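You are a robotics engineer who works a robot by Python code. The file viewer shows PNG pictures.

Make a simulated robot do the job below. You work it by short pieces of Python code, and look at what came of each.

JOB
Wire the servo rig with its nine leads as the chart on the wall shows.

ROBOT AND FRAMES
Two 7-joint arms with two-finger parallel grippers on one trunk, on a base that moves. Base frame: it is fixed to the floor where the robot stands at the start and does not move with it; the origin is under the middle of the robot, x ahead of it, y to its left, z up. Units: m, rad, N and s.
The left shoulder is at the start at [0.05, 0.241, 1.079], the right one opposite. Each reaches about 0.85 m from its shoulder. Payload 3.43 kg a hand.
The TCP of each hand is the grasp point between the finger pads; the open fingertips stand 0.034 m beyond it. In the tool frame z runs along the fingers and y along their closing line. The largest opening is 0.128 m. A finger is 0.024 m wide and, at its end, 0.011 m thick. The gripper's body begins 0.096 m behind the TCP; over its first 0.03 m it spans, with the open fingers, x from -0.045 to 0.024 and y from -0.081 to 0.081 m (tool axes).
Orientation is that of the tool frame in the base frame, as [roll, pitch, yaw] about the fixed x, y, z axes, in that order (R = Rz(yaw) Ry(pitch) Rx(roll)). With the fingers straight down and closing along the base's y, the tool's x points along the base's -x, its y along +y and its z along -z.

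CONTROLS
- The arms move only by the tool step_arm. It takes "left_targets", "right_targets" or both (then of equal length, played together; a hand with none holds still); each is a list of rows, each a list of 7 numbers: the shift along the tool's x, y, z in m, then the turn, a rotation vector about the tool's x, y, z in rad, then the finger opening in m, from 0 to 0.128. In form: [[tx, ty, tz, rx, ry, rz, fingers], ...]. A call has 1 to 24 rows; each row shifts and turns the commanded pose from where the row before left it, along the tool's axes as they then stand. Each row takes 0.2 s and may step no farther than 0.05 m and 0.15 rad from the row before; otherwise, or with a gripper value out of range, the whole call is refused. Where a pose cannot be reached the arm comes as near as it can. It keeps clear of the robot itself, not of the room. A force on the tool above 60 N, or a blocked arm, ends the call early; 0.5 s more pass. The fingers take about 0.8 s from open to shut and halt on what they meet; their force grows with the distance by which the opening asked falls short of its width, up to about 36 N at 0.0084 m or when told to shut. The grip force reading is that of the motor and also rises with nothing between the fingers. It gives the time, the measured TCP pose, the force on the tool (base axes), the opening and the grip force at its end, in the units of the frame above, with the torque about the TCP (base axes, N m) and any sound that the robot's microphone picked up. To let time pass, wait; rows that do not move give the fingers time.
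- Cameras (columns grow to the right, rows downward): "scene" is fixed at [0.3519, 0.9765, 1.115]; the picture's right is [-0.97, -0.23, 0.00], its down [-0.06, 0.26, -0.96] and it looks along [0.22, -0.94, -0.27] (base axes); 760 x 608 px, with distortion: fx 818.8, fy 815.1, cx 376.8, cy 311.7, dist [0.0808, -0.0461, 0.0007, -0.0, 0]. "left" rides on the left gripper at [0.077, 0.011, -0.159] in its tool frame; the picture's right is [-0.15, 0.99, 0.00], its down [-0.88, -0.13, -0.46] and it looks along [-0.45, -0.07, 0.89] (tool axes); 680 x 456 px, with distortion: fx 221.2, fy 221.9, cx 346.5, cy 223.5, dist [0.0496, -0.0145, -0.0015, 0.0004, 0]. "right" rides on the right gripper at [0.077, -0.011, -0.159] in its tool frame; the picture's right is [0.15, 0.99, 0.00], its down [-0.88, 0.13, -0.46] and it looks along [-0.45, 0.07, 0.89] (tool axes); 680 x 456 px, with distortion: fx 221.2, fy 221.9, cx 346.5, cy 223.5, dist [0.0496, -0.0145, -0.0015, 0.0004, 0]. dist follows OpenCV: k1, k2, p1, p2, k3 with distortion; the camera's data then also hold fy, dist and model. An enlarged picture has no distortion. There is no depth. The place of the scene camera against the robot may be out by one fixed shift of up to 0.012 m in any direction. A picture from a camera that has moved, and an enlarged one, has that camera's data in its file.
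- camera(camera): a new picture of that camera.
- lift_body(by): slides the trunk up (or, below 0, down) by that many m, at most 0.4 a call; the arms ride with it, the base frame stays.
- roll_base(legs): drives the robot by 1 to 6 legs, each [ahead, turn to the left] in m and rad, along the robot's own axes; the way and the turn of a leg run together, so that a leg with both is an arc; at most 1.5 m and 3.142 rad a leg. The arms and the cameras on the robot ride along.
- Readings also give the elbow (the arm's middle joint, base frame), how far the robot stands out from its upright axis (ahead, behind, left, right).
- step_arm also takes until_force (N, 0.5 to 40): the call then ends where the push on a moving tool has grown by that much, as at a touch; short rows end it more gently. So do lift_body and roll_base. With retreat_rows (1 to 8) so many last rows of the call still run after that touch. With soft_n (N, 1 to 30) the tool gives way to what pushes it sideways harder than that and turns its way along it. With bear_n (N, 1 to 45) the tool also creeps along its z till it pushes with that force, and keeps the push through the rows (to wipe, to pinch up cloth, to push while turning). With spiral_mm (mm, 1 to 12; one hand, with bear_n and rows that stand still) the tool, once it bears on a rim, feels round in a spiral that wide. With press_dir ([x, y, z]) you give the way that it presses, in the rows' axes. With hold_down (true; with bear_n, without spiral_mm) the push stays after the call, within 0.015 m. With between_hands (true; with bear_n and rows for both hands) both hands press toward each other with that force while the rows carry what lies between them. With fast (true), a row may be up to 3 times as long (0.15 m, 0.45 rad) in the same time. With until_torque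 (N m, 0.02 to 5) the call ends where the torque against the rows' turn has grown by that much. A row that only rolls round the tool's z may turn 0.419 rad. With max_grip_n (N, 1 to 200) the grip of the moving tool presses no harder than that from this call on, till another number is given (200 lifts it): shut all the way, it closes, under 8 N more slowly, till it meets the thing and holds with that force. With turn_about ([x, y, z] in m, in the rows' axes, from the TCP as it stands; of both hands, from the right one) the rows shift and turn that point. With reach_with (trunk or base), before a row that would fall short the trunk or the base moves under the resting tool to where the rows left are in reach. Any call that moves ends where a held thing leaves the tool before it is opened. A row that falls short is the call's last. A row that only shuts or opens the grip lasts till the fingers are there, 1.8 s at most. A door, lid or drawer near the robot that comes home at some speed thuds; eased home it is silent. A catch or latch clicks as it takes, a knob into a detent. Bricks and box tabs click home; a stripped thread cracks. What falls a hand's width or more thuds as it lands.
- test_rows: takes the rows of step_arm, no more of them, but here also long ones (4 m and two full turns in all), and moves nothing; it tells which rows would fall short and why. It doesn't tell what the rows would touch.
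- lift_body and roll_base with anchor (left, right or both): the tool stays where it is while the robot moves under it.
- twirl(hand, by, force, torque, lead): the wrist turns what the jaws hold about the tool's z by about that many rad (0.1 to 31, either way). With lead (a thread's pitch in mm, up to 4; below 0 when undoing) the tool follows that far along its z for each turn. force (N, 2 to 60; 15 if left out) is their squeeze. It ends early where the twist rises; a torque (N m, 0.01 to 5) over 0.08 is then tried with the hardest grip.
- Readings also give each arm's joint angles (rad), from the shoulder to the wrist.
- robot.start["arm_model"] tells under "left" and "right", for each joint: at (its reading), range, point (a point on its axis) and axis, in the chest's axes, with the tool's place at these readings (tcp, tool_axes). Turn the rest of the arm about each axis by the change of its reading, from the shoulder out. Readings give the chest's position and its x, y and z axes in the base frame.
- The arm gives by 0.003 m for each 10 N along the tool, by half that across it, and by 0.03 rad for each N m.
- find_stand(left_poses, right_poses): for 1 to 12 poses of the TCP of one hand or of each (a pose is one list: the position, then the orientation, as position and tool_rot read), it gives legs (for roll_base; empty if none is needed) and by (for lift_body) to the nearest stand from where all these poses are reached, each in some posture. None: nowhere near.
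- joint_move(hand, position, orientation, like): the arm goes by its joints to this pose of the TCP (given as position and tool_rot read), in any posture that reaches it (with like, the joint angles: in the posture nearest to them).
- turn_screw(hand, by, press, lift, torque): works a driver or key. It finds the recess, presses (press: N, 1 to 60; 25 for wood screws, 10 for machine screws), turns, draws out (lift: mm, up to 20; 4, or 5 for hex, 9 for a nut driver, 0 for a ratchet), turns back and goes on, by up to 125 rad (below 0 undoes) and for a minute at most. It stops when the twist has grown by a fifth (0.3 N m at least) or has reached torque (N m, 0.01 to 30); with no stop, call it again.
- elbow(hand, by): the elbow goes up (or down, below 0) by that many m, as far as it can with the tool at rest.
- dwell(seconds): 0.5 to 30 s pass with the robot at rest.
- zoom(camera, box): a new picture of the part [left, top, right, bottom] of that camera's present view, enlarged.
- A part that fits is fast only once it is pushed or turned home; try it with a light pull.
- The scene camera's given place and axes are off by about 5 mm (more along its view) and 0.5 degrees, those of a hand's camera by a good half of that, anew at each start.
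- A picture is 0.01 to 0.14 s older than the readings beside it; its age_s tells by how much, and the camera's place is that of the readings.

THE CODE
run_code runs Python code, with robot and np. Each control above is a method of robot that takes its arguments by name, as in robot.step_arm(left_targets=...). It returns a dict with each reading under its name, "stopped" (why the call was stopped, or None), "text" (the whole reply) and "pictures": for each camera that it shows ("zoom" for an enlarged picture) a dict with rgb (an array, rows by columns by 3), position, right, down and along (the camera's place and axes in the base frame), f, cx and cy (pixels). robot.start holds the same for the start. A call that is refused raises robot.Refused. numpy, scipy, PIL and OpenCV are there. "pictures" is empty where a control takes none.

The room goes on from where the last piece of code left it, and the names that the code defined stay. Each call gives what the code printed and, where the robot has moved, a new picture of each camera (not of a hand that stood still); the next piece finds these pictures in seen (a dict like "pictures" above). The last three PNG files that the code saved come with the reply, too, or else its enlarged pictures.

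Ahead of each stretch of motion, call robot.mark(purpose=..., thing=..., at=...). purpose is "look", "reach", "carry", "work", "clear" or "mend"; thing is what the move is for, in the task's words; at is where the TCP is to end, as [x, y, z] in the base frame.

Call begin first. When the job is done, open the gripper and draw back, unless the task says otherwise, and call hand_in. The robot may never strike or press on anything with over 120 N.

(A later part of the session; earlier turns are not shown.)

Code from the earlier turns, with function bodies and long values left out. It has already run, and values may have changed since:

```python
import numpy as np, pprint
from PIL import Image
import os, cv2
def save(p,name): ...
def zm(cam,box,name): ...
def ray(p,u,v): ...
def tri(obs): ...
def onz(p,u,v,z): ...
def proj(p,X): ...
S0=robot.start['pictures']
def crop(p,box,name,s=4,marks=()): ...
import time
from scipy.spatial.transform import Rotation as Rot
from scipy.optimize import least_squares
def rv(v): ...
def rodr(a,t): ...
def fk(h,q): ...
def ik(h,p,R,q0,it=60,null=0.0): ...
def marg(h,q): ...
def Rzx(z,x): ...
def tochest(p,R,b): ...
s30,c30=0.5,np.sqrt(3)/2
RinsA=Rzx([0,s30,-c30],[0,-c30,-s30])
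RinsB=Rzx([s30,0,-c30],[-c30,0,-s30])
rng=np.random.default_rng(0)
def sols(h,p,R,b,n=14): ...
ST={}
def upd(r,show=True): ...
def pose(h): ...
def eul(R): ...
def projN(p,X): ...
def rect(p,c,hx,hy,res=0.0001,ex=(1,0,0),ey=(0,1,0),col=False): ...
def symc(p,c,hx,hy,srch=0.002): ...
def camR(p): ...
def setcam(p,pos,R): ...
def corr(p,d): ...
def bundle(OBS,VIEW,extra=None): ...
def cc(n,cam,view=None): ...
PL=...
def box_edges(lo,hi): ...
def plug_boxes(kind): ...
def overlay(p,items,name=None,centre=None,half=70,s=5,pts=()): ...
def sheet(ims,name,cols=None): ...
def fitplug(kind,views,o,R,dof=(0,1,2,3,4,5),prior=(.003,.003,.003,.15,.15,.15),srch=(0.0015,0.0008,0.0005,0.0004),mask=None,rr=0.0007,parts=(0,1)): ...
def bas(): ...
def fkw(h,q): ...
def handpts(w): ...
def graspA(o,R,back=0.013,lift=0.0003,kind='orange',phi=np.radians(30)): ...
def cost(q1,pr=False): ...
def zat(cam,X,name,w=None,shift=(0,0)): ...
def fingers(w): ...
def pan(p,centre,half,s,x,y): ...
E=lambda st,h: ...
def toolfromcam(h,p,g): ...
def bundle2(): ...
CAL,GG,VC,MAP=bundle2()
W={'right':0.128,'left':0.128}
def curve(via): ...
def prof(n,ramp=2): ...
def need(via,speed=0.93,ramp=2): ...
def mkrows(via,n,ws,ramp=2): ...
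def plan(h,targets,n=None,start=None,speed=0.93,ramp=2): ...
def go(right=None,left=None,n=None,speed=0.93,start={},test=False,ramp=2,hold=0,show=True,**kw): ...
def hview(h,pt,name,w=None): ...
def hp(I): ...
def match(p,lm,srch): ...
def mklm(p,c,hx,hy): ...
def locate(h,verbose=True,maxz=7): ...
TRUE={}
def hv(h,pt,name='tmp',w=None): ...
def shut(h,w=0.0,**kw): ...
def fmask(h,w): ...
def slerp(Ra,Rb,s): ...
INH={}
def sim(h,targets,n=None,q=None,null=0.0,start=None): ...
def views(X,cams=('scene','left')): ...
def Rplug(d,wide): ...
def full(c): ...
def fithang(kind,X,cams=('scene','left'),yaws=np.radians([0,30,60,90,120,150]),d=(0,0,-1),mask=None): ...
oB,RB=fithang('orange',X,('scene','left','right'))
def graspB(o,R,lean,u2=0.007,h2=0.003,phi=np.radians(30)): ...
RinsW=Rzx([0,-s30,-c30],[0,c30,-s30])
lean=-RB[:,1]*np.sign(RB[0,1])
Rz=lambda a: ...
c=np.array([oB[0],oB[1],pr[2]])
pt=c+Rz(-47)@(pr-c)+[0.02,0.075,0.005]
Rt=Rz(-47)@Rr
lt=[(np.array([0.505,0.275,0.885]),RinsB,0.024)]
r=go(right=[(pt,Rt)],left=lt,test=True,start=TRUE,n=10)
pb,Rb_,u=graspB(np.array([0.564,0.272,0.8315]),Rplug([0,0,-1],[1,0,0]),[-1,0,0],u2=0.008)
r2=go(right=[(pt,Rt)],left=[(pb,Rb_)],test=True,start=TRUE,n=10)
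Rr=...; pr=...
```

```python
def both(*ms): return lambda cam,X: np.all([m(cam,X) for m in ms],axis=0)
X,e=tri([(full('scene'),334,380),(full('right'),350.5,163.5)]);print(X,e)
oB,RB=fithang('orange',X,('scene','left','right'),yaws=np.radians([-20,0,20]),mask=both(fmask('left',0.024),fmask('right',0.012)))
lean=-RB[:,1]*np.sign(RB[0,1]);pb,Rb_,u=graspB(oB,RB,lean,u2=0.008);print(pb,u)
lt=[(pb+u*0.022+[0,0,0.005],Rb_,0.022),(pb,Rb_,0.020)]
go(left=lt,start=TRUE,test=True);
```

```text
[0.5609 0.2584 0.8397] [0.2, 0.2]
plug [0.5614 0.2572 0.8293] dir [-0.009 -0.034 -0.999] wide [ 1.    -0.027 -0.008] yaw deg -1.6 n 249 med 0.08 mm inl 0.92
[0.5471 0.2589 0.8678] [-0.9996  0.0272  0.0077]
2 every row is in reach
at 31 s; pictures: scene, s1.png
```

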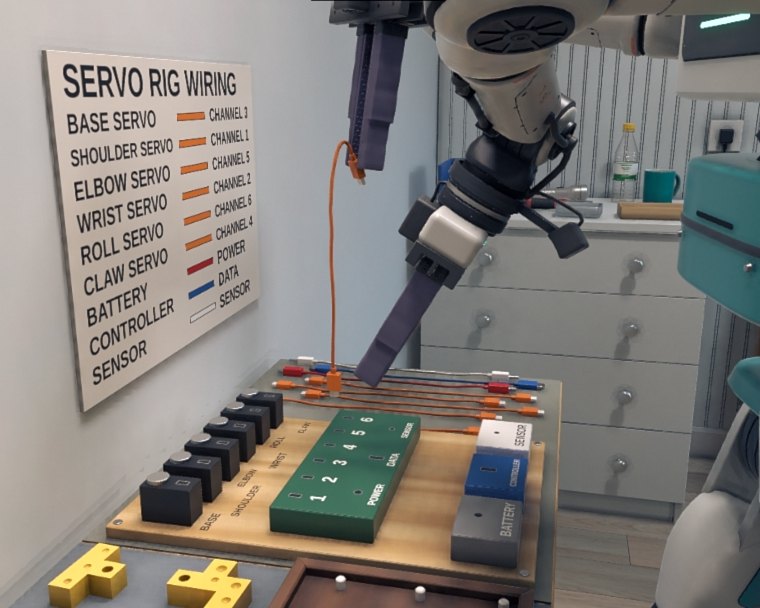

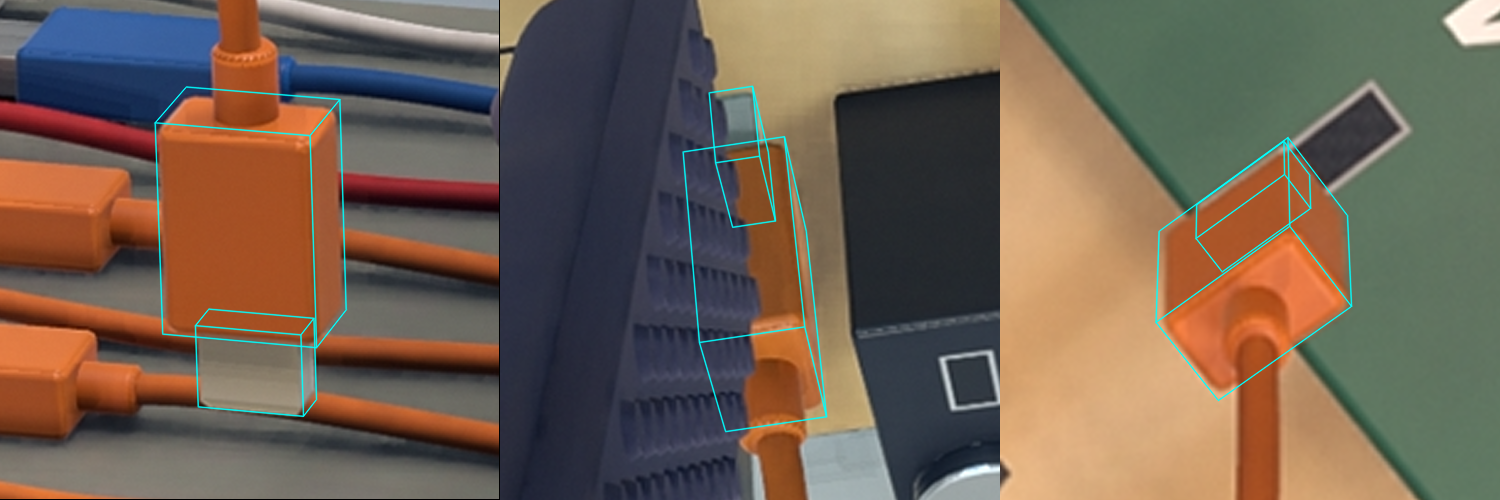

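```python
robot.mark(purpose='reach',thing='hanging plug of the first orange lead',at=[float(a) for a in pb])
lt=[(pb+u*0.026+[0,0,0.006],Rb_,0.022),(pb,Rb_,0.020)]
go(left=lt,start=TRUE,n=6);shut('left')
pl,Rl=locate('left')
wl=ST['left_grip_width']
def inhand(h,kind,o,R,cams,extra_masks=(),prior=(.002,.002,.002,.1,.1,.1),srch=(.0015,.0008,.0005,.0003),name='s1',marks=()):
    p,Rt=TRUE[h];w=ST[h+'_grip_width'];vs=views(o,cams)
    o,R,info=fitplug(kind,vs,o,R,prior=prior,srch=srch,mask=both(fmask(h,w),*extra_masks))
    INH[h]=(Rt.T@(o-p),Rt.T@R);print(h,'plug',o,'dir',R[:,0].round(3),'wide',R[:,1].round(3),info,'| in hand',INH[h][0],'dir',INH[h][1][:,0].round(3),'wide',INH[h][1][:,1].round(3))
    hf=lambda v:int(0.021*v['f']/((o-v['position'])@v['along']))
    sheet([overlay(v,[(kind,o,R),(fingers(w),p,Rt,(0,255,0))],centre=o+R[:,0]*0.001,half=hf(v),s=(250 if len(vs)>2 else 330)/hf(v),pts=marks) for v in vs],name)
    return o,R
oB,RB=inhand('left','orange',oB,RB,('scene','left'))
```

```text
t 32.7 stopped None
  right [0.536, 0.2201, 1.0736] [-3.136, 0.155, -2.387] F [0.6, -0.8, -0.4] w 0.0118 36.3 q [ 1.66  0.48 -1.26  1.83  1.62 -1.78  0.81]
  left [0.5474, 0.2602, 0.8669] [-3.108, 0.504, 3.139] F [0.2, 0.3, 0.2] w 0.0201 0.0 q [ 1.55  0.19 -1.9   1.85 -2.22  1.22 -1.5 ]
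t 33.5 stopped None
  right [0.536, 0.22, 1.0736] [-3.136, 0.155, -2.387] F [0.4, 0.8, -0.6] w 0.0118 34.8 q [ 1.66  0.48 -1.26  1.83  1.62 -1.78  0.81]
  left [0.5475, 0.2601, 0.8671] [-3.106, 0.506, 3.14] F [0.4, -0.2, 0.1] w 0.0066 35.8 q [ 1.55  0.19 -1.9   1.85 -2.22  1.22 -1.5 ]
locate left 28 marks, rms 0.12 px bad [] tool [0.5474 0.2591 0.867 ] - reading (mm) [-0.1 -1.  -0.1] sd [0.12 0.12 0.06 0.47 0.41 0.32]
left plug [0.5616 0.2576 0.8293] dir [-0.034  0.012 -0.999] wide [ 0.999  0.036 -0.033] n 53 med 0.07 mm inl 1.00 | in hand [ 0.0059 -0.0001  0.0399] dir [0.515 0.043 0.856] wide [-0.857  0.058  0.512]
at 34 s; pictures: scene, left, s1.png
```

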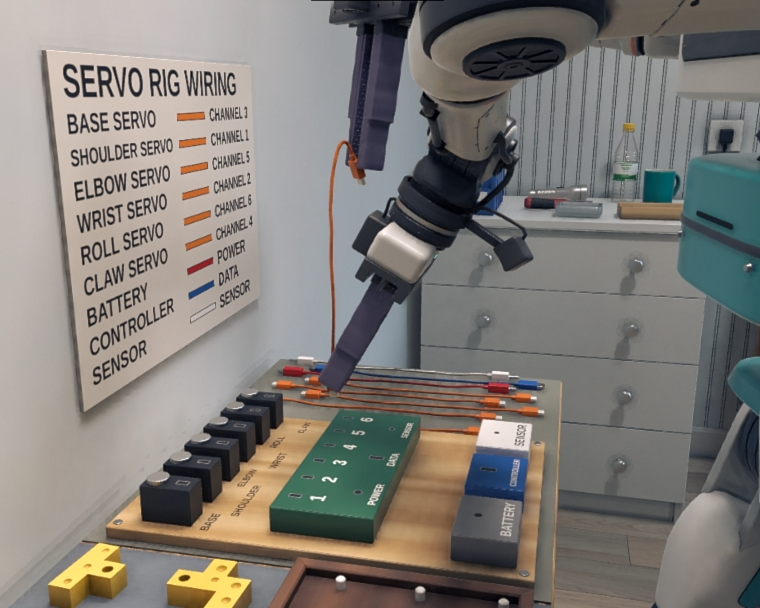

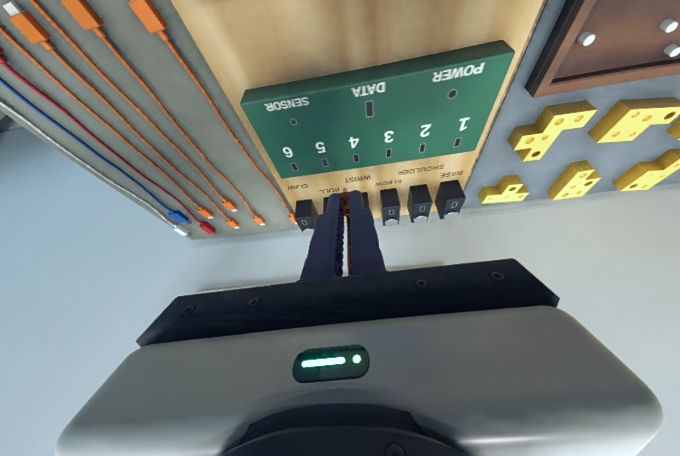

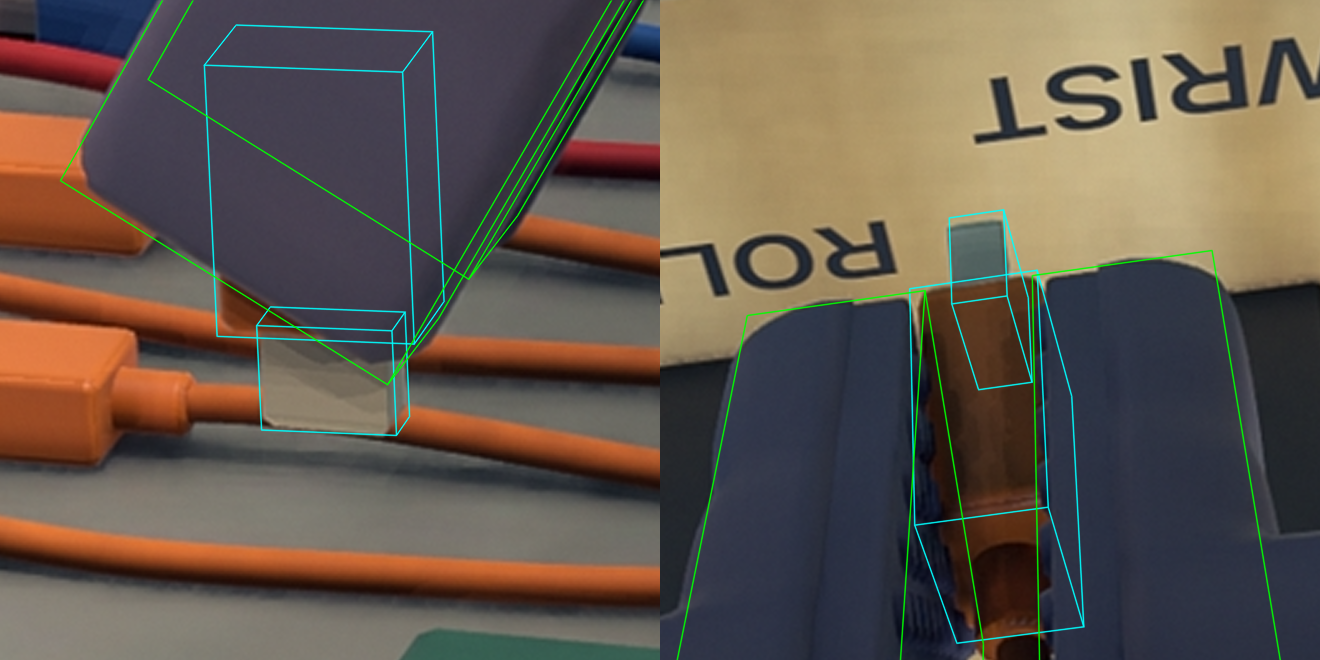

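```python
NS=16;LC=0.236
def rod_energy(x,pA,RA,pB,RB_,Lg,gj=0.8):
    k=x.reshape(NS+1,3);l=LC/NS;Rk=Rot.from_rotvec(k).as_matrix();R=RA;p=pA.copy();P=[p.copy()]
    for i in range(NS): R=R@Rk[i];p=p+l*R[:,0];P.append(p.copy())
    R=R@Rk[NS];P=np.array(P);wt=np.ones(NS+1);wt[[0,-1]]=2
    zc=(P[1:,2]+P[:-1,2])/2
    res=np.r_[(k*np.sqrt([gj,1,1])*np.sqrt(wt/l)[:,None]).ravel(),np.sqrt(2*l/Lg**3*np.maximum(zc-0.6,1e-3)),(p-pB)*3000,Rot.from_matrix(RB_.T@R).as_rotvec()*60,np.maximum(0,0.778-P[:,2])*2000]
    return res,P
def rodsolve(x,*a):
    s=least_squares(lambda x:rod_energy(x,*a)[0],x,max_nfev=25);return s.x,rod_energy(s.x,*a)[1]
def rodcase(sv,hb,twist,Lg):
    a=MAP[sv]+[0,0,0.024];b=MAP[hb]+[0,0,0.024];u=(b-a)*[1,1,0];u/=np.linalg.norm(u);z=np.array([0,0,1.]);n=np.cross(z,u)
    RA=np.c_[z,n,np.cross(z,n)];RB0=rodr(n,np.pi)@RA;x=np.tile([0,np.pi/(NS+1),0],NS+1)+1e-3*rng.standard_normal(3*NS+3)
    for s in np.linspace(0,1,5): x,P=rodsolve(x,a,RA,b,rodr(z,np.radians(twist*s))@RB0,Lg)
    return P
img=np.full((900,1500,3),255,np.uint8);t0=time.time()
for j,(Lg,off) in enumerate([(0.045,152.6),(0.045,332.6),(0.033,152.6)]):
    T=lambda X:(int(j*500+(0.72-X[0])*2000),int((X[1]-0.13)*1800));T2=lambda X:(int(j*500+(0.72-X[0])*2000),int(890-(X[2]-0.77)*2000))
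    for k in MAP: cv2.circle(img,T(MAP[k]),5,(0,0,0),1)
    for (sv,hb),col in zip([('base','ch3'),('wrist','ch2'),('roll','ch6')],[(255,0,0),(0,150,0),(0,0,255)]):
        d=MAP[hb]-MAP[sv];al=np.degrees(np.arctan2(d[1],d[0]))%360;P=rodcase(sv,hb,off-2*al,Lg)
        cv2.polylines(img,[np.array([T(X) for X in P])],False,col,2);cv2.polylines(img,[np.array([T2(X) for X in P])],False,col,2)
print(time.time()-t0);Image.fromarray(img).save('s1.png')
```

```text
14.214192628860474
at 34 s; pictures: s1.png
```

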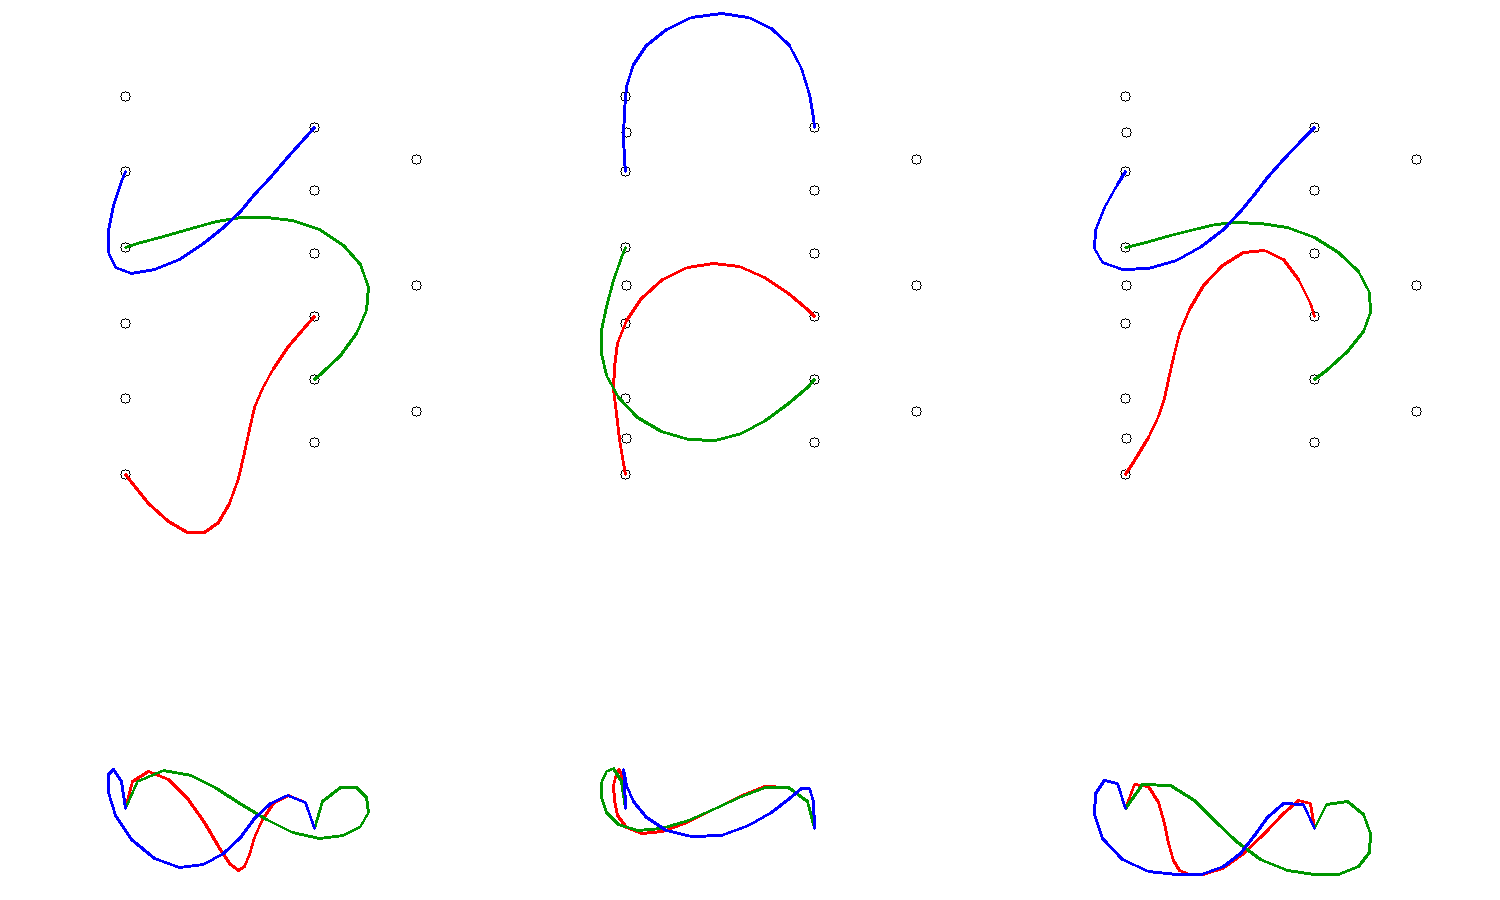

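```python
def square(h,pitch=None):
    """the pads hold the plug's faces flat: keep only the turn about the closing line"""
    t,R=INH[h];d=R[:,0]*[1,0,1];d/=np.linalg.norm(d)
    if pitch is not None: d=np.array([np.sin(np.radians(pitch)),0,np.cos(np.radians(pitch))])
    if abs(R[1,1])>0.7: Rn=Rplug(d,[0,np.sign(R[1,1]),0])
    else: w=R[:,1]*[1,0,1];Rn=Rplug(d,w)
    INH[h]=(t,Rn)
def at_socket(h,k,gap,kind='orange',Rref=None):
    """tool pose with the plug's tip that far above the socket"""
    t,R=INH[h];Rref=Rref if Rref is not None else (RinsA if h=='right' else RinsB)
    w=(Rref@R)[:,1];w=np.array([np.sign(w[0]),0,0]) if abs(w[0])>abs(w[1]) else np.array([0,np.sign(w[1]),0])
    Rp=Rplug([0,0,-1],w);Rt=Rp@R.T;return MAP[k]+[0,0,gap+PL[kind]['tl']]-Rt@t,Rt
square('right',30.1);square('left',30.4)
pA,RA_=at_socket('right','base',0.010);pB_,RB_=at_socket('left','ch3',0.005);print(pA,pB_)
TRUE['right']=(pr,Rr)
rt=[(np.array([0.625,0.27,0.99]),slerp(Rr,RA_,0.55)),(pA+[0,-0.02,0.04],RA_),(pA,RA_)]
lt=[(pB_+[0,-0.008,0.018],RB_),(pB_,RB_)]
print(need([pose('right')]+rt));sim('right',rt,14,start=TRUE['right'])
go(right=rt,left=lt,start=TRUE,test=True,n=16);
```

```text
[0.6573 0.3694 0.8399] [0.5476 0.3061 0.8261]
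10
[0.542 0.221 1.071] [ 1.65  0.48 -1.27  1.82  1.6  -1.76  0.77] e 0.000 el [ 0.5  -0.09  1.21] wr [0.51 0.19 1.3 ]
[0.556 0.226 1.062] [ 1.62  0.49 -1.27  1.79  1.57 -1.72  0.67] e 0.000 el [ 0.5  -0.09  1.2 ] wr [0.53 0.19 1.29]
[0.575 0.233 1.049] [ 1.58  0.5  -1.27  1.75  1.53 -1.66  0.54] e 0.000 el [ 0.5  -0.1   1.19] wr [0.55 0.19 1.28]
[0.592 0.243 1.033] [ 1.54  0.5  -1.28  1.7   1.5  -1.59  0.4 ] e 0.000 el [ 0.5  -0.09  1.18] wr [0.56 0.19 1.26]
[0.607 0.253 1.017] [ 1.5   0.49 -1.29  1.64  1.48 -1.52  0.27] e 0.000 el [ 0.5  -0.09  1.17] wr [0.58 0.19 1.24]
[0.62  0.265 0.999] [ 1.46  0.47 -1.29  1.58  1.46 -1.46  0.14] e 0.000 el [ 0.5  -0.09  1.15] wr [0.6  0.19 1.22]
[0.63  0.277 0.979] [ 1.42  0.45 -1.29  1.53  1.45 -1.39  0.01] e 0.000 el [ 0.5  -0.08  1.14] wr [0.61 0.19 1.2 ]
[0.638 0.291 0.96 ] [ 1.37  0.42 -1.3   1.46  1.45 -1.33 -0.12] e 0.000 el [ 0.5  -0.07  1.13] wr [0.62 0.2  1.18]
[0.645 0.307 0.94 ] [ 1.33  0.39 -1.3   1.38  1.46 -1.27 -0.26] e 0.000 el [ 0.5  -0.06  1.12] wr [0.63 0.2  1.15]
[0.652 0.324 0.917] [ 1.29  0.33 -1.3   1.28  1.47 -1.21 -0.41] e 0.000 el [ 0.49 -0.05  1.1 ] wr [0.65 0.21 1.13]
[0.656 0.341 0.893] [ 1.25  0.27 -1.3   1.17  1.48 -1.16 -0.55] e 0.000 el [ 0.49 -0.03  1.09] wr [0.66 0.22 1.1 ]
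[0.657 0.357 0.867] [ 1.22  0.21 -1.31  1.08  1.48 -1.12 -0.6 ] e 0.000 el [ 0.49 -0.01  1.08] wr [0.66 0.24 1.07]
[0.657 0.366 0.849] [ 1.2   0.17 -1.32  1.02  1.47 -1.09 -0.63] e 0.000 el [0.49 0.   1.07] wr [0.66 0.25 1.05]
[0.657 0.369 0.84 ] [ 1.19  0.15 -1.33  0.99  1.46 -1.07 -0.65] e 0.000 el [0.48 0.01 1.07] wr [0.66 0.25 1.04]
16 every row is in reach
at 34 s; pictures: scene
```

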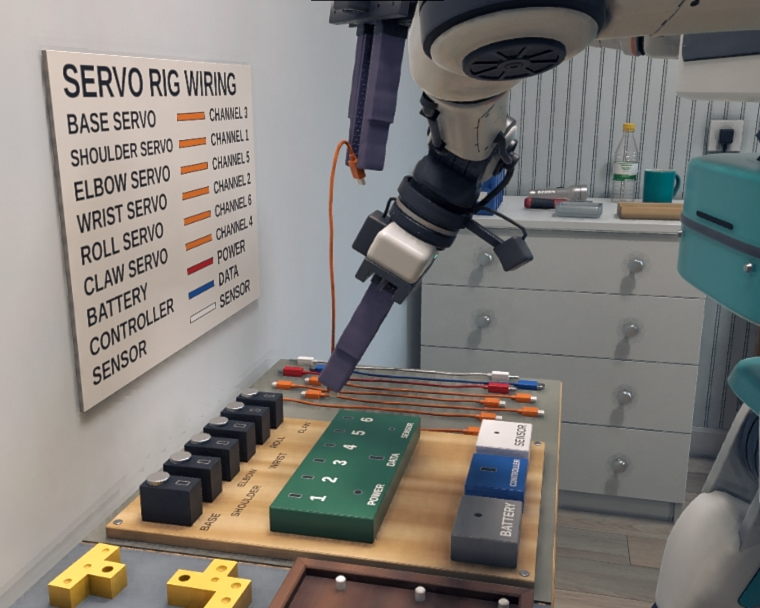

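```python
fr2=corr(corr(S0['scene'],CAL['scene']),np.zeros(6))
Xc,e=tri([(full('scene'),260,298),(full('right'),239,199)]);print('chart corner',Xc,e)
if Xc[0]>0.738:
    robot.mark(purpose='carry',thing='lead from the base servo to channel 3',at=[float(a) for a in pA])
    go(right=rt,left=lt,start=TRUE,n=16);time.sleep(3.7)
    pl,Rl=locate('left');pr,Rr=locate('right')
    zm('scene',[110,330,420,578],'k1')
```

```text
chart corner [0.6877 0.1713 0.9086] [23.6, 23.6]
at 34 s; pictures: none, as the robot has not moved
```

```python
fr=full('right');fs=full('scene')
ims=[]
for x in (0.74,0.75,0.76):
    o_,d_=ray(fs,260,298);X=o_+d_*(x-o_[0])/d_[0];print(X,proj(fr,X))
crop(fr,[60,40,220,160],'s1',6)
```

```text
[ 0.74   -0.0105  0.845 ] [136.1614  94.1991]
[ 0.75   -0.036   0.8381] [117.8075  82.1423]
[ 0.76   -0.0614  0.8312] [99.4256 70.0498]
at 34 s; pictures: s1.png
```

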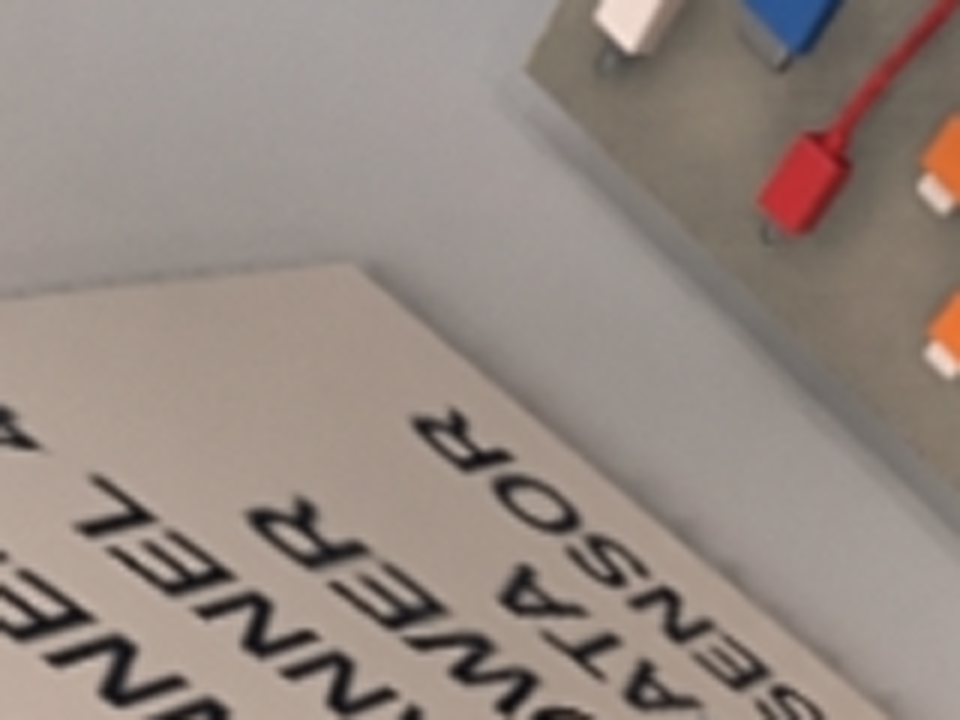

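```python
robot.mark(purpose='carry',thing='lead from the base servo to channel 3',at=[float(a) for a in pA])
go(right=rt,left=lt,start=TRUE,n=16);time.sleep(3.7)
pl,Rl=locate('left');pr,Rr=locate('right')
zm('scene',[110,330,420,578],'k1');
```

```text
t 37.2 stopped None
  right [0.6583, 0.3689, 0.8392] [-3.139, 0.527, -1.572] F [0.2, 0.3, 0.4] w 0.0118 36.2 q [ 1.18  0.16 -1.32  1.    1.46 -1.08 -0.64]
  left [0.5472, 0.3055, 0.8273] [3.138, 0.535, 3.137] F [0.5, -0.2, -0.3] w 0.0066 35.9 q [ 1.49  0.28 -1.99  1.88 -2.37  1.17 -1.47]
locate left 26 marks, rms 0.13 px bad [] tool [0.5474 0.3056 0.8268] - reading (mm) [ 0.2  0.1 -0.5] sd [0.09 0.09 0.05 0.41 0.37 0.27]
locate right 14 marks, rms 0.25 px bad [] tool [0.6572 0.3691 0.8404] - reading (mm) [-1.1  0.2  1.2] sd [0.09 0.11 0.06 0.53 0.41 0.38]
at 37 s; pictures: scene, right, left, k1.png
```

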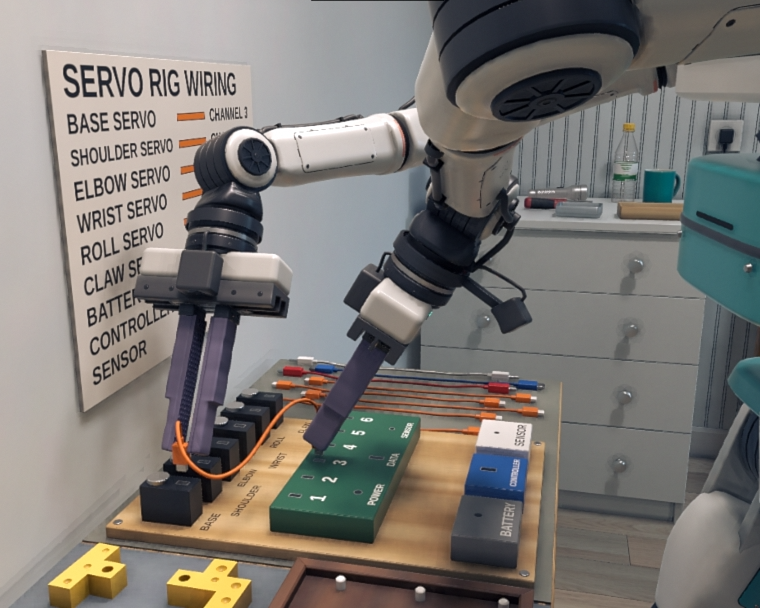

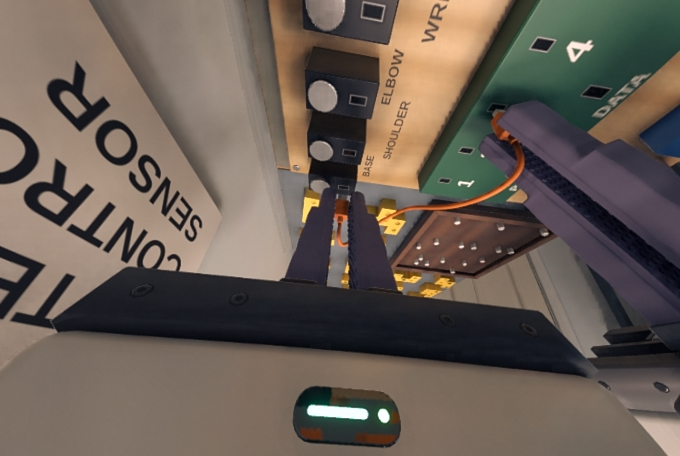

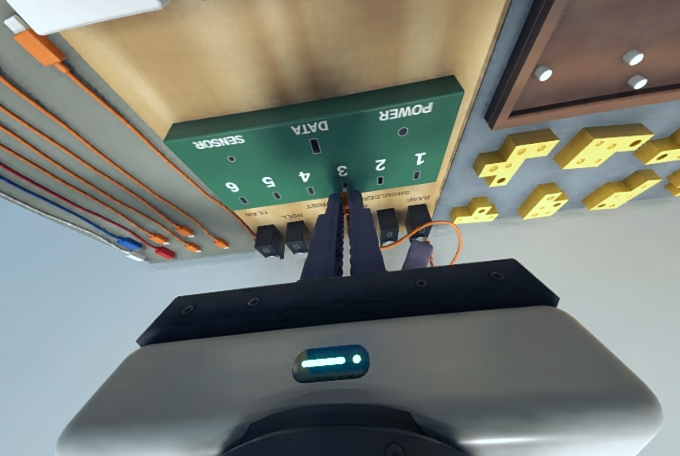

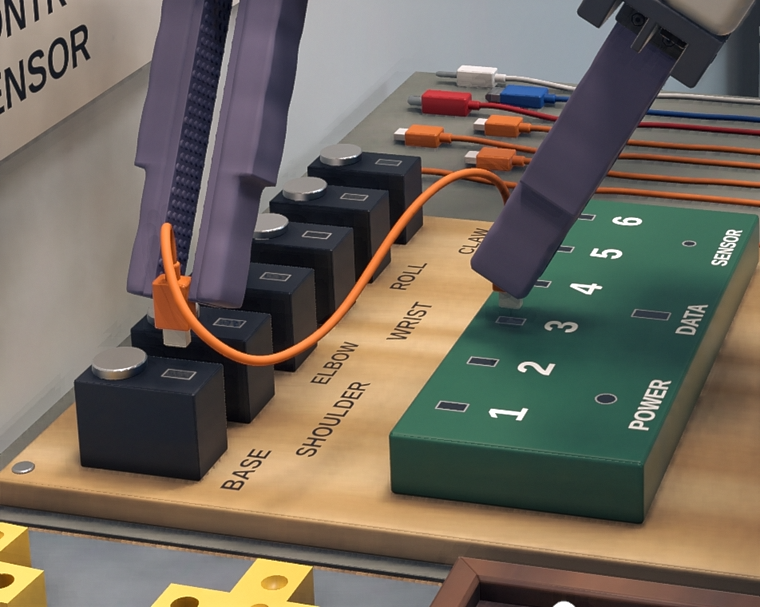

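```python
def plugw(h): p,R=TRUE[h];t,Rp=INH[h];return p+R@t,R@Rp
def aim(h,k,kind,cams=('scene','left','right'),name='s1',prior=(.001,.001,.001,.015,.015,.015),srch=(.001,.0006,.0004,.0003)):
    oth='left' if h=='right' else 'right'
    o,R=inhand(h,kind,*plugw(h),cams,extra_masks=(fmask(oth,ST[oth+'_grip_width']),),prior=prior,srch=srch,name=name,marks=[MAP[k]])
    tip=o+R[:,0]*PL[kind]['tl'];print('   tip - socket (mm)',((tip-MAP[k])*1000).round(2));return o,R
aim('left','ch3','orange');aim('right','base','orange',name='s2');
```

```text
left plug [0.5627 0.3053 0.7894] dir [ 0.005  0.022 -1.   ] wide [ 1.    -0.005  0.005] n 73 med 0.06 mm inl 0.97 | in hand [ 0.006  -0.0003  0.04  ] dir [0.505 0.021 0.863] wide [-0.863 -0.     0.505]
   tip - socket (mm) [ 0.   -0.52  5.6 ]
right plug [0.6574 0.3926 0.8047] dir [ 0.018  0.005 -1.   ] wide [ 1.    -0.013  0.018] n 152 med 0.10 mm inl 0.95 | in hand [-0.0023 -0.0001  0.0427] dir [ 0.5   -0.015  0.866] wide [ 0.002 -1.    -0.019]
   tip - socket (mm) [ 0.28 -0.85 10.91]
at 37 s; pictures: s1.png, s2.png
```

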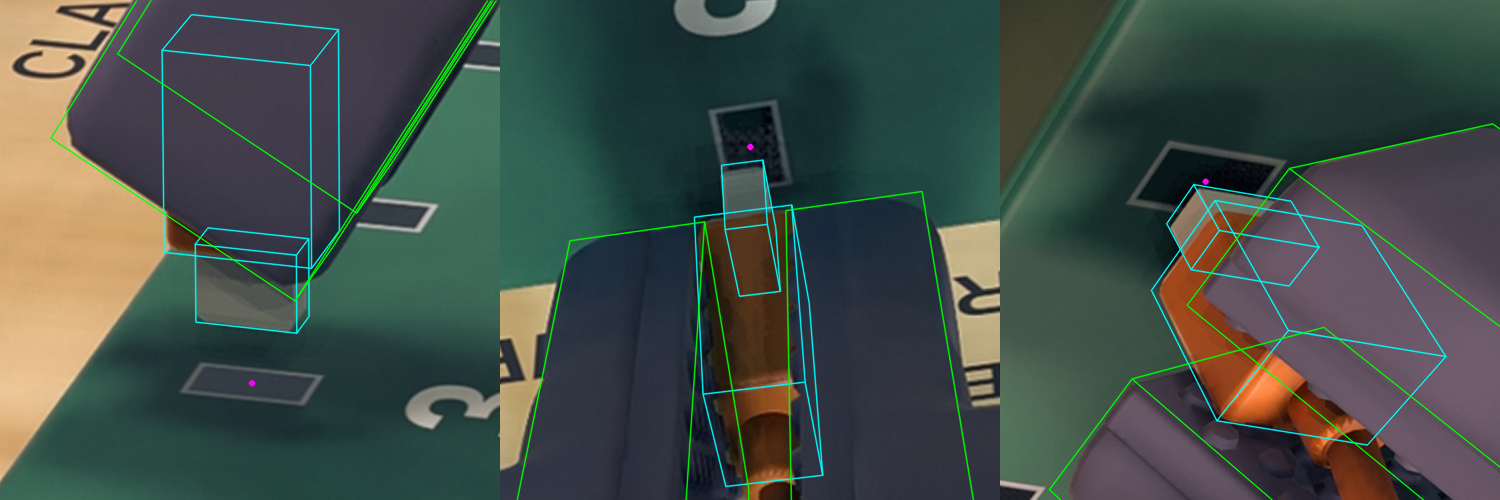

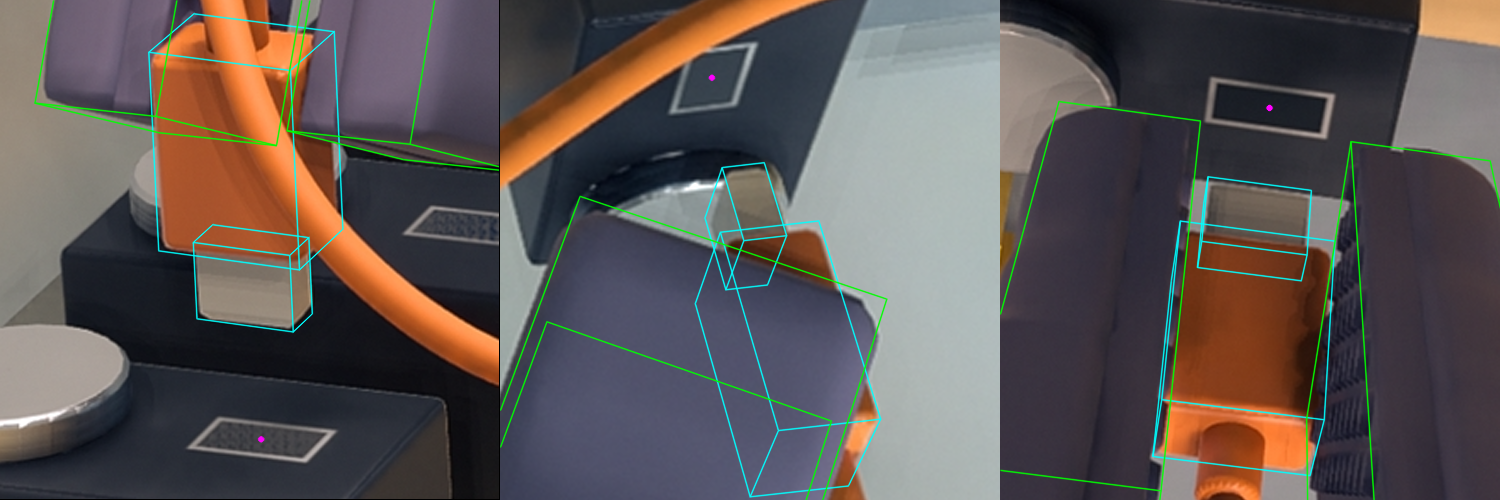

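```python
def steps(h,ds,w=None,**kw):
    """shifts given in base axes, one a row"""
    R=pose(h)[1];ws=[W[h]]*len(ds) if w is None else (list(w) if hasattr(w,'__len__') else [w]*len(ds))
    r=robot.step_arm(**{h+'_targets':[[float(a) for a in np.r_[R.T@np.array(d),0,0,0,ww]] for d,ww in zip(ds,ws)]},**kw);W[h]=ws[-1];upd(r,False)
    print(h,'t',r['t'],'stopped',r['stopped'],r[h+'_position'],'F',r[h+'_force'],'T',r[h+'_wrist_torque'],'w',r[h+'_grip_width'],{k:v for k,v in r.items() if 'sound' in k or 'heard' in k or 'mean' in k});return r
o,R=plugw('left');e=MAP['ch3']-(o+R[:,0]*PL['orange']['tl'])
robot.mark(purpose='work',thing='plug into channel 3',at=[float(a) for a in TRUE['left'][0]+e-[0,0,0.007]])
n=6;r=steps('left',[[e[0],e[1],-0.001]]+[[0,0,(e[2]+0.001-0.0075)/n]]*n,until_force=9)
print(r['text'])
pl,Rl=locate('left');aim('left','ch3','orange');
```

```text
left t 39.0 stopped None [0.5484, 0.3063, 0.8169] F [-1.9, 0.5, 8.2] T [0.01, -0.05, 0.02] w 0.0066 {}
t: 39.0
left_position: [0.5484, 0.3063, 0.8169]
left_tool_rot: [3.141, 0.539, 3.137]
left_force: [-1.9, 0.5, 8.2]
left_wrist_torque: [0.01, -0.05, 0.02]
left_grip_width: 0.0066
left_grasp_force: 35.9
left_joint angles: [1.475, 0.278, -2.004, 1.866, -2.398, 1.161, -1.459]
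left_elbow: [0.3737, 0.5749, 1.1412]
right_position: [0.6582, 0.3685, 0.8396]
right_tool_rot: [-3.138, 0.531, -1.573]
right_force: [0.1, 0.8, 0.4]
right_wrist_torque: [0.01, -0.01, -0.01]
right_grip_width: 0.0118
right_grasp_force: 35.9
right_joint angles: [1.185, 0.159, -1.316, 0.998, 1.456, -1.077, -0.642]
right_elbow: [0.4797, 0.0068, 1.0673]
left joints allow a turn about the tool's z of: [2.094, -5.061]
trunk travel left (down, up): [-0.351, 0.05]
robot x, y, heading: [0.0943, 0.1968, 0.204]
stands out: [0.642, 0.28, 0.37, 0.342]
chest position: [0.0953, 0.2018, 1.1802]
chest axes: [[0.9781, 0.2083, 0.0008], [-0.2083, 0.9781, 0.0], [-0.0007, -0.0001, 1.0]]
locate left 26 marks, rms 0.13 px bad [] tool [0.5474 0.3064 0.818 ] - reading (mm) [-1.   0.1  1.1] sd [0.09 0.09 0.05 0.39 0.36 0.26]
left plug [0.5626 0.306  0.7806] dir [-0.016  0.038 -0.999] wide [ 1.     0.003 -0.016] n 69 med 0.05 mm inl 1.00 | in hand [ 0.0061 -0.0002  0.0399] dir [0.528 0.038 0.849] wide [-0.849  0.008  0.528]
   tip - socket (mm) [-0.18  0.33 -3.12]
at 39 s; pictures: scene, left, s1.png
```

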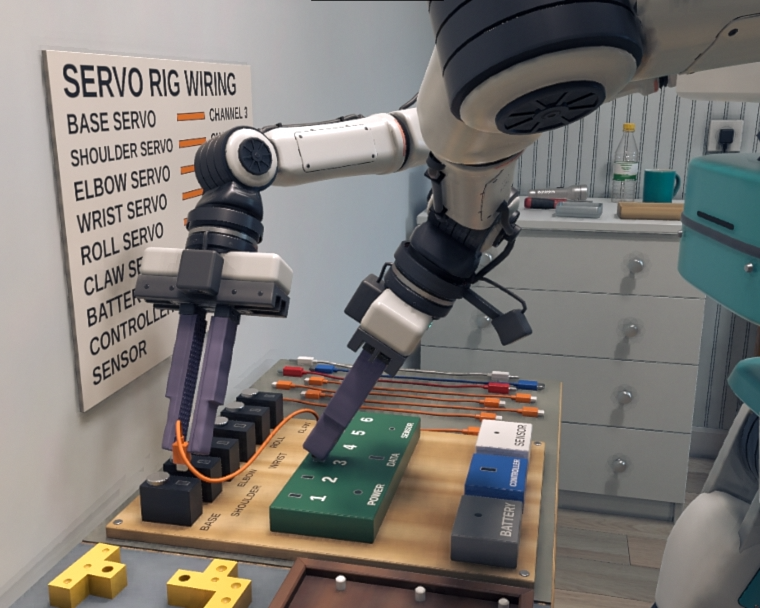

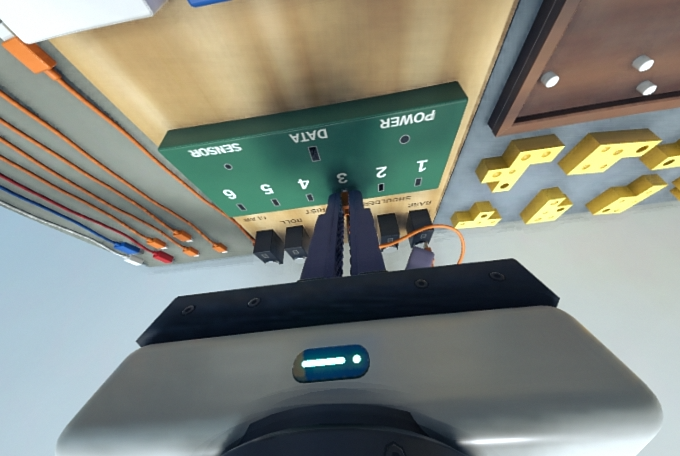

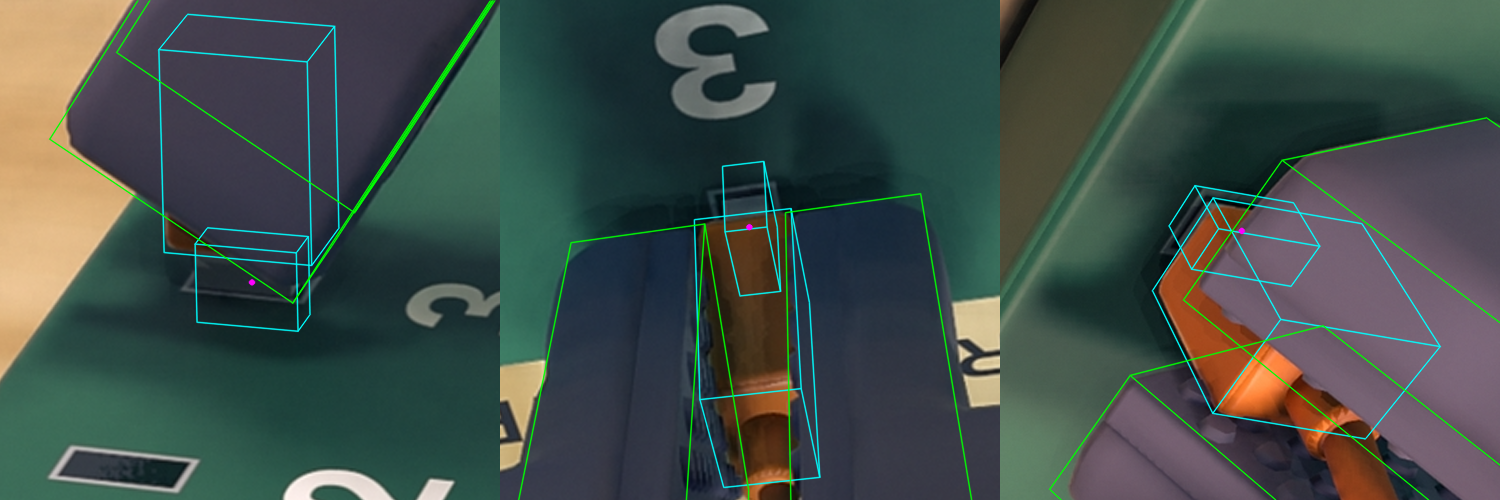

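```python
r=steps('left',[[-0.0002,0,-0.0016]]*5,until_force=16)
print(r['text'][:260])
pl,Rl=locate('left');aim('left','ch3','orange');
```

```text
left t 40.2 stopped None [0.5482, 0.3062, 0.8133] F [-2.9, 2.3, 16.1] T [0.16, -0.1, 0.04] w 0.0066 {'heard': 'snap'}
t: 40.2
left_position: [0.5482, 0.3062, 0.8133]
left_tool_rot: [3.135, 0.545, 3.134]
left_force: [-2.9, 2.3, 16.1]
left_wrist_torque: [0.16, -0.1, 0.04]
left_grip_width: 0.0066
left_grasp_force: 36.2
left_joint angles: [1.463, 0.271, -2.009, 1.859, -2.416, 1.1
locate left 25 marks, rms 0.13 px bad [] tool [0.547  0.3061 0.8139] - reading (mm) [-1.2 -0.1  0.6] sd [0.09 0.09 0.05 0.39 0.36 0.26]
left plug [0.5623 0.3062 0.7772] dir [-0.008  0.03  -1.   ] wide [ 1.     0.001 -0.008] n 31 med 0.04 mm inl 0.97 | in hand [ 0.006  -0.      0.0393] dir [0.527 0.026 0.85 ] wide [-0.85   0.004  0.527]
   tip - socket (mm) [-0.4   0.39 -6.55]
at 40 s; pictures: scene, left, s1.png
```

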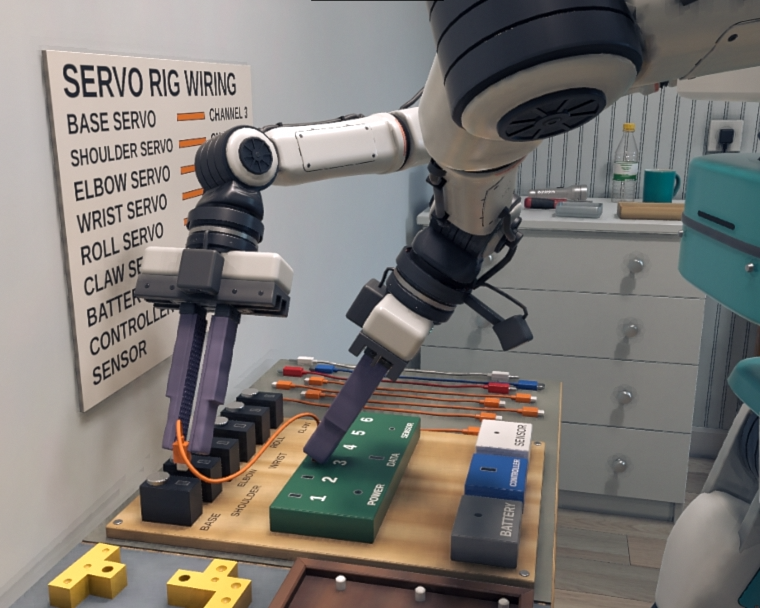

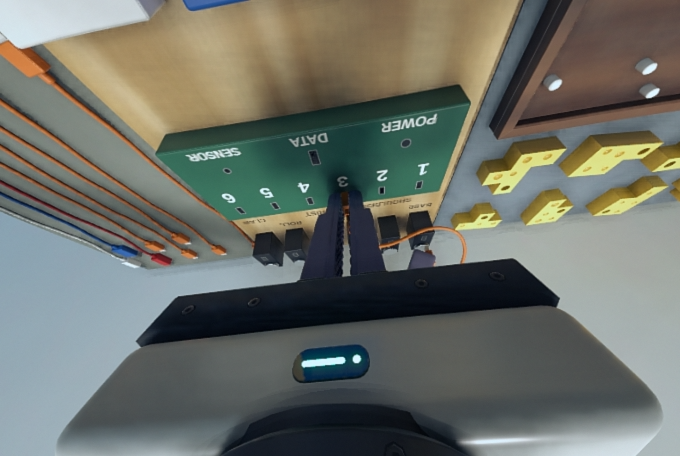

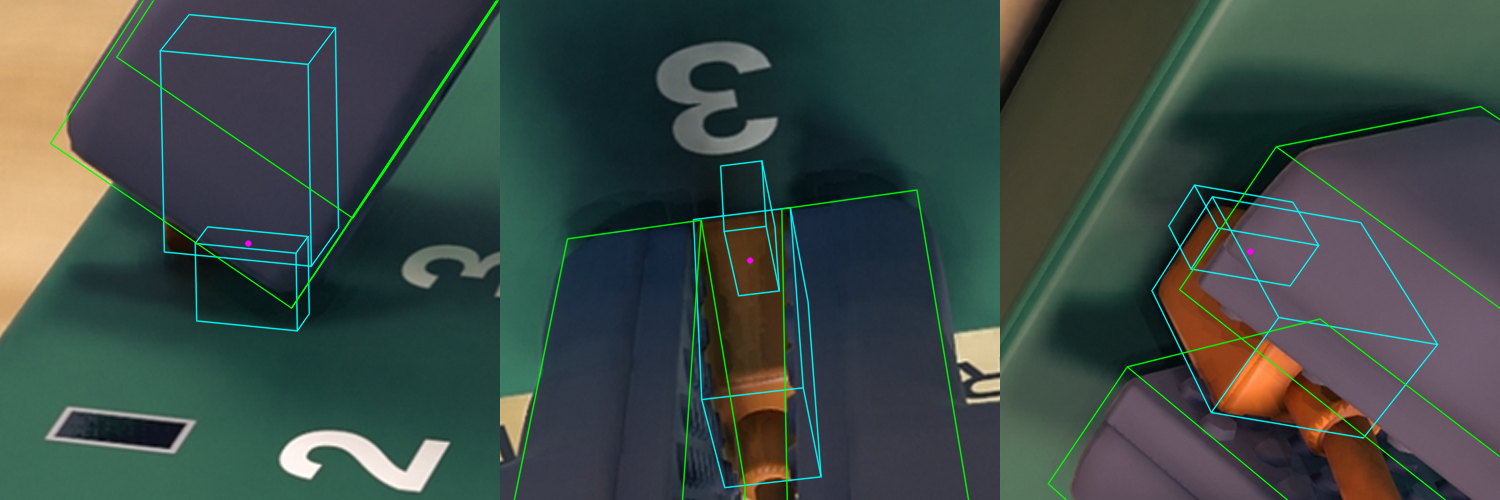

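```python
robot.mark(purpose='work',thing='light pull on the plug in channel 3',at=[float(a) for a in TRUE['left'][0]+[0,0,0.001]])
r=steps('left',[[0.0005,0,0.005],[0.0005,0,0.0053],[0,0,0],[0,0,0]])
pl,Rl=locate('left');pr,Rr=locate('right');o,R=aim('right','base','orange',name='s2')
```

```text
left t 41.1 stopped None [0.5475, 0.3062, 0.8134] F [1.7, -2.6, -0.9] T [-0.1, -0.04, -0.04] w 0.0066 {'left_mean force': [2.77, -2.57, 0.2], 'right_mean force': [-0.09, -0.4, -0.1]}
locate left 25 marks, rms 0.14 px bad [] tool [0.5476 0.3064 0.8141] - reading (mm) [0.1 0.2 0.7] sd [0.09 0.09 0.05 0.4  0.36 0.26]
locate right 13 marks, rms 0.25 px bad [] tool [0.6577 0.3687 0.8406] - reading (mm) [ 0.1 -0.8  0.7] sd [0.09 0.12 0.06 0.56 0.42 0.39]
right plug [0.6579 0.3923 0.8049] dir [ 0.02   0.008 -1.   ] wide [ 1.    -0.013  0.02 ] n 152 med 0.10 mm inl 0.92 | in hand [-0.0024 -0.0001  0.0427] dir [ 0.498 -0.019  0.867] wide [ 0.    -1.    -0.021]
   tip - socket (mm) [ 0.82 -1.17 11.13]
at 41 s; pictures: scene, s2.png
```

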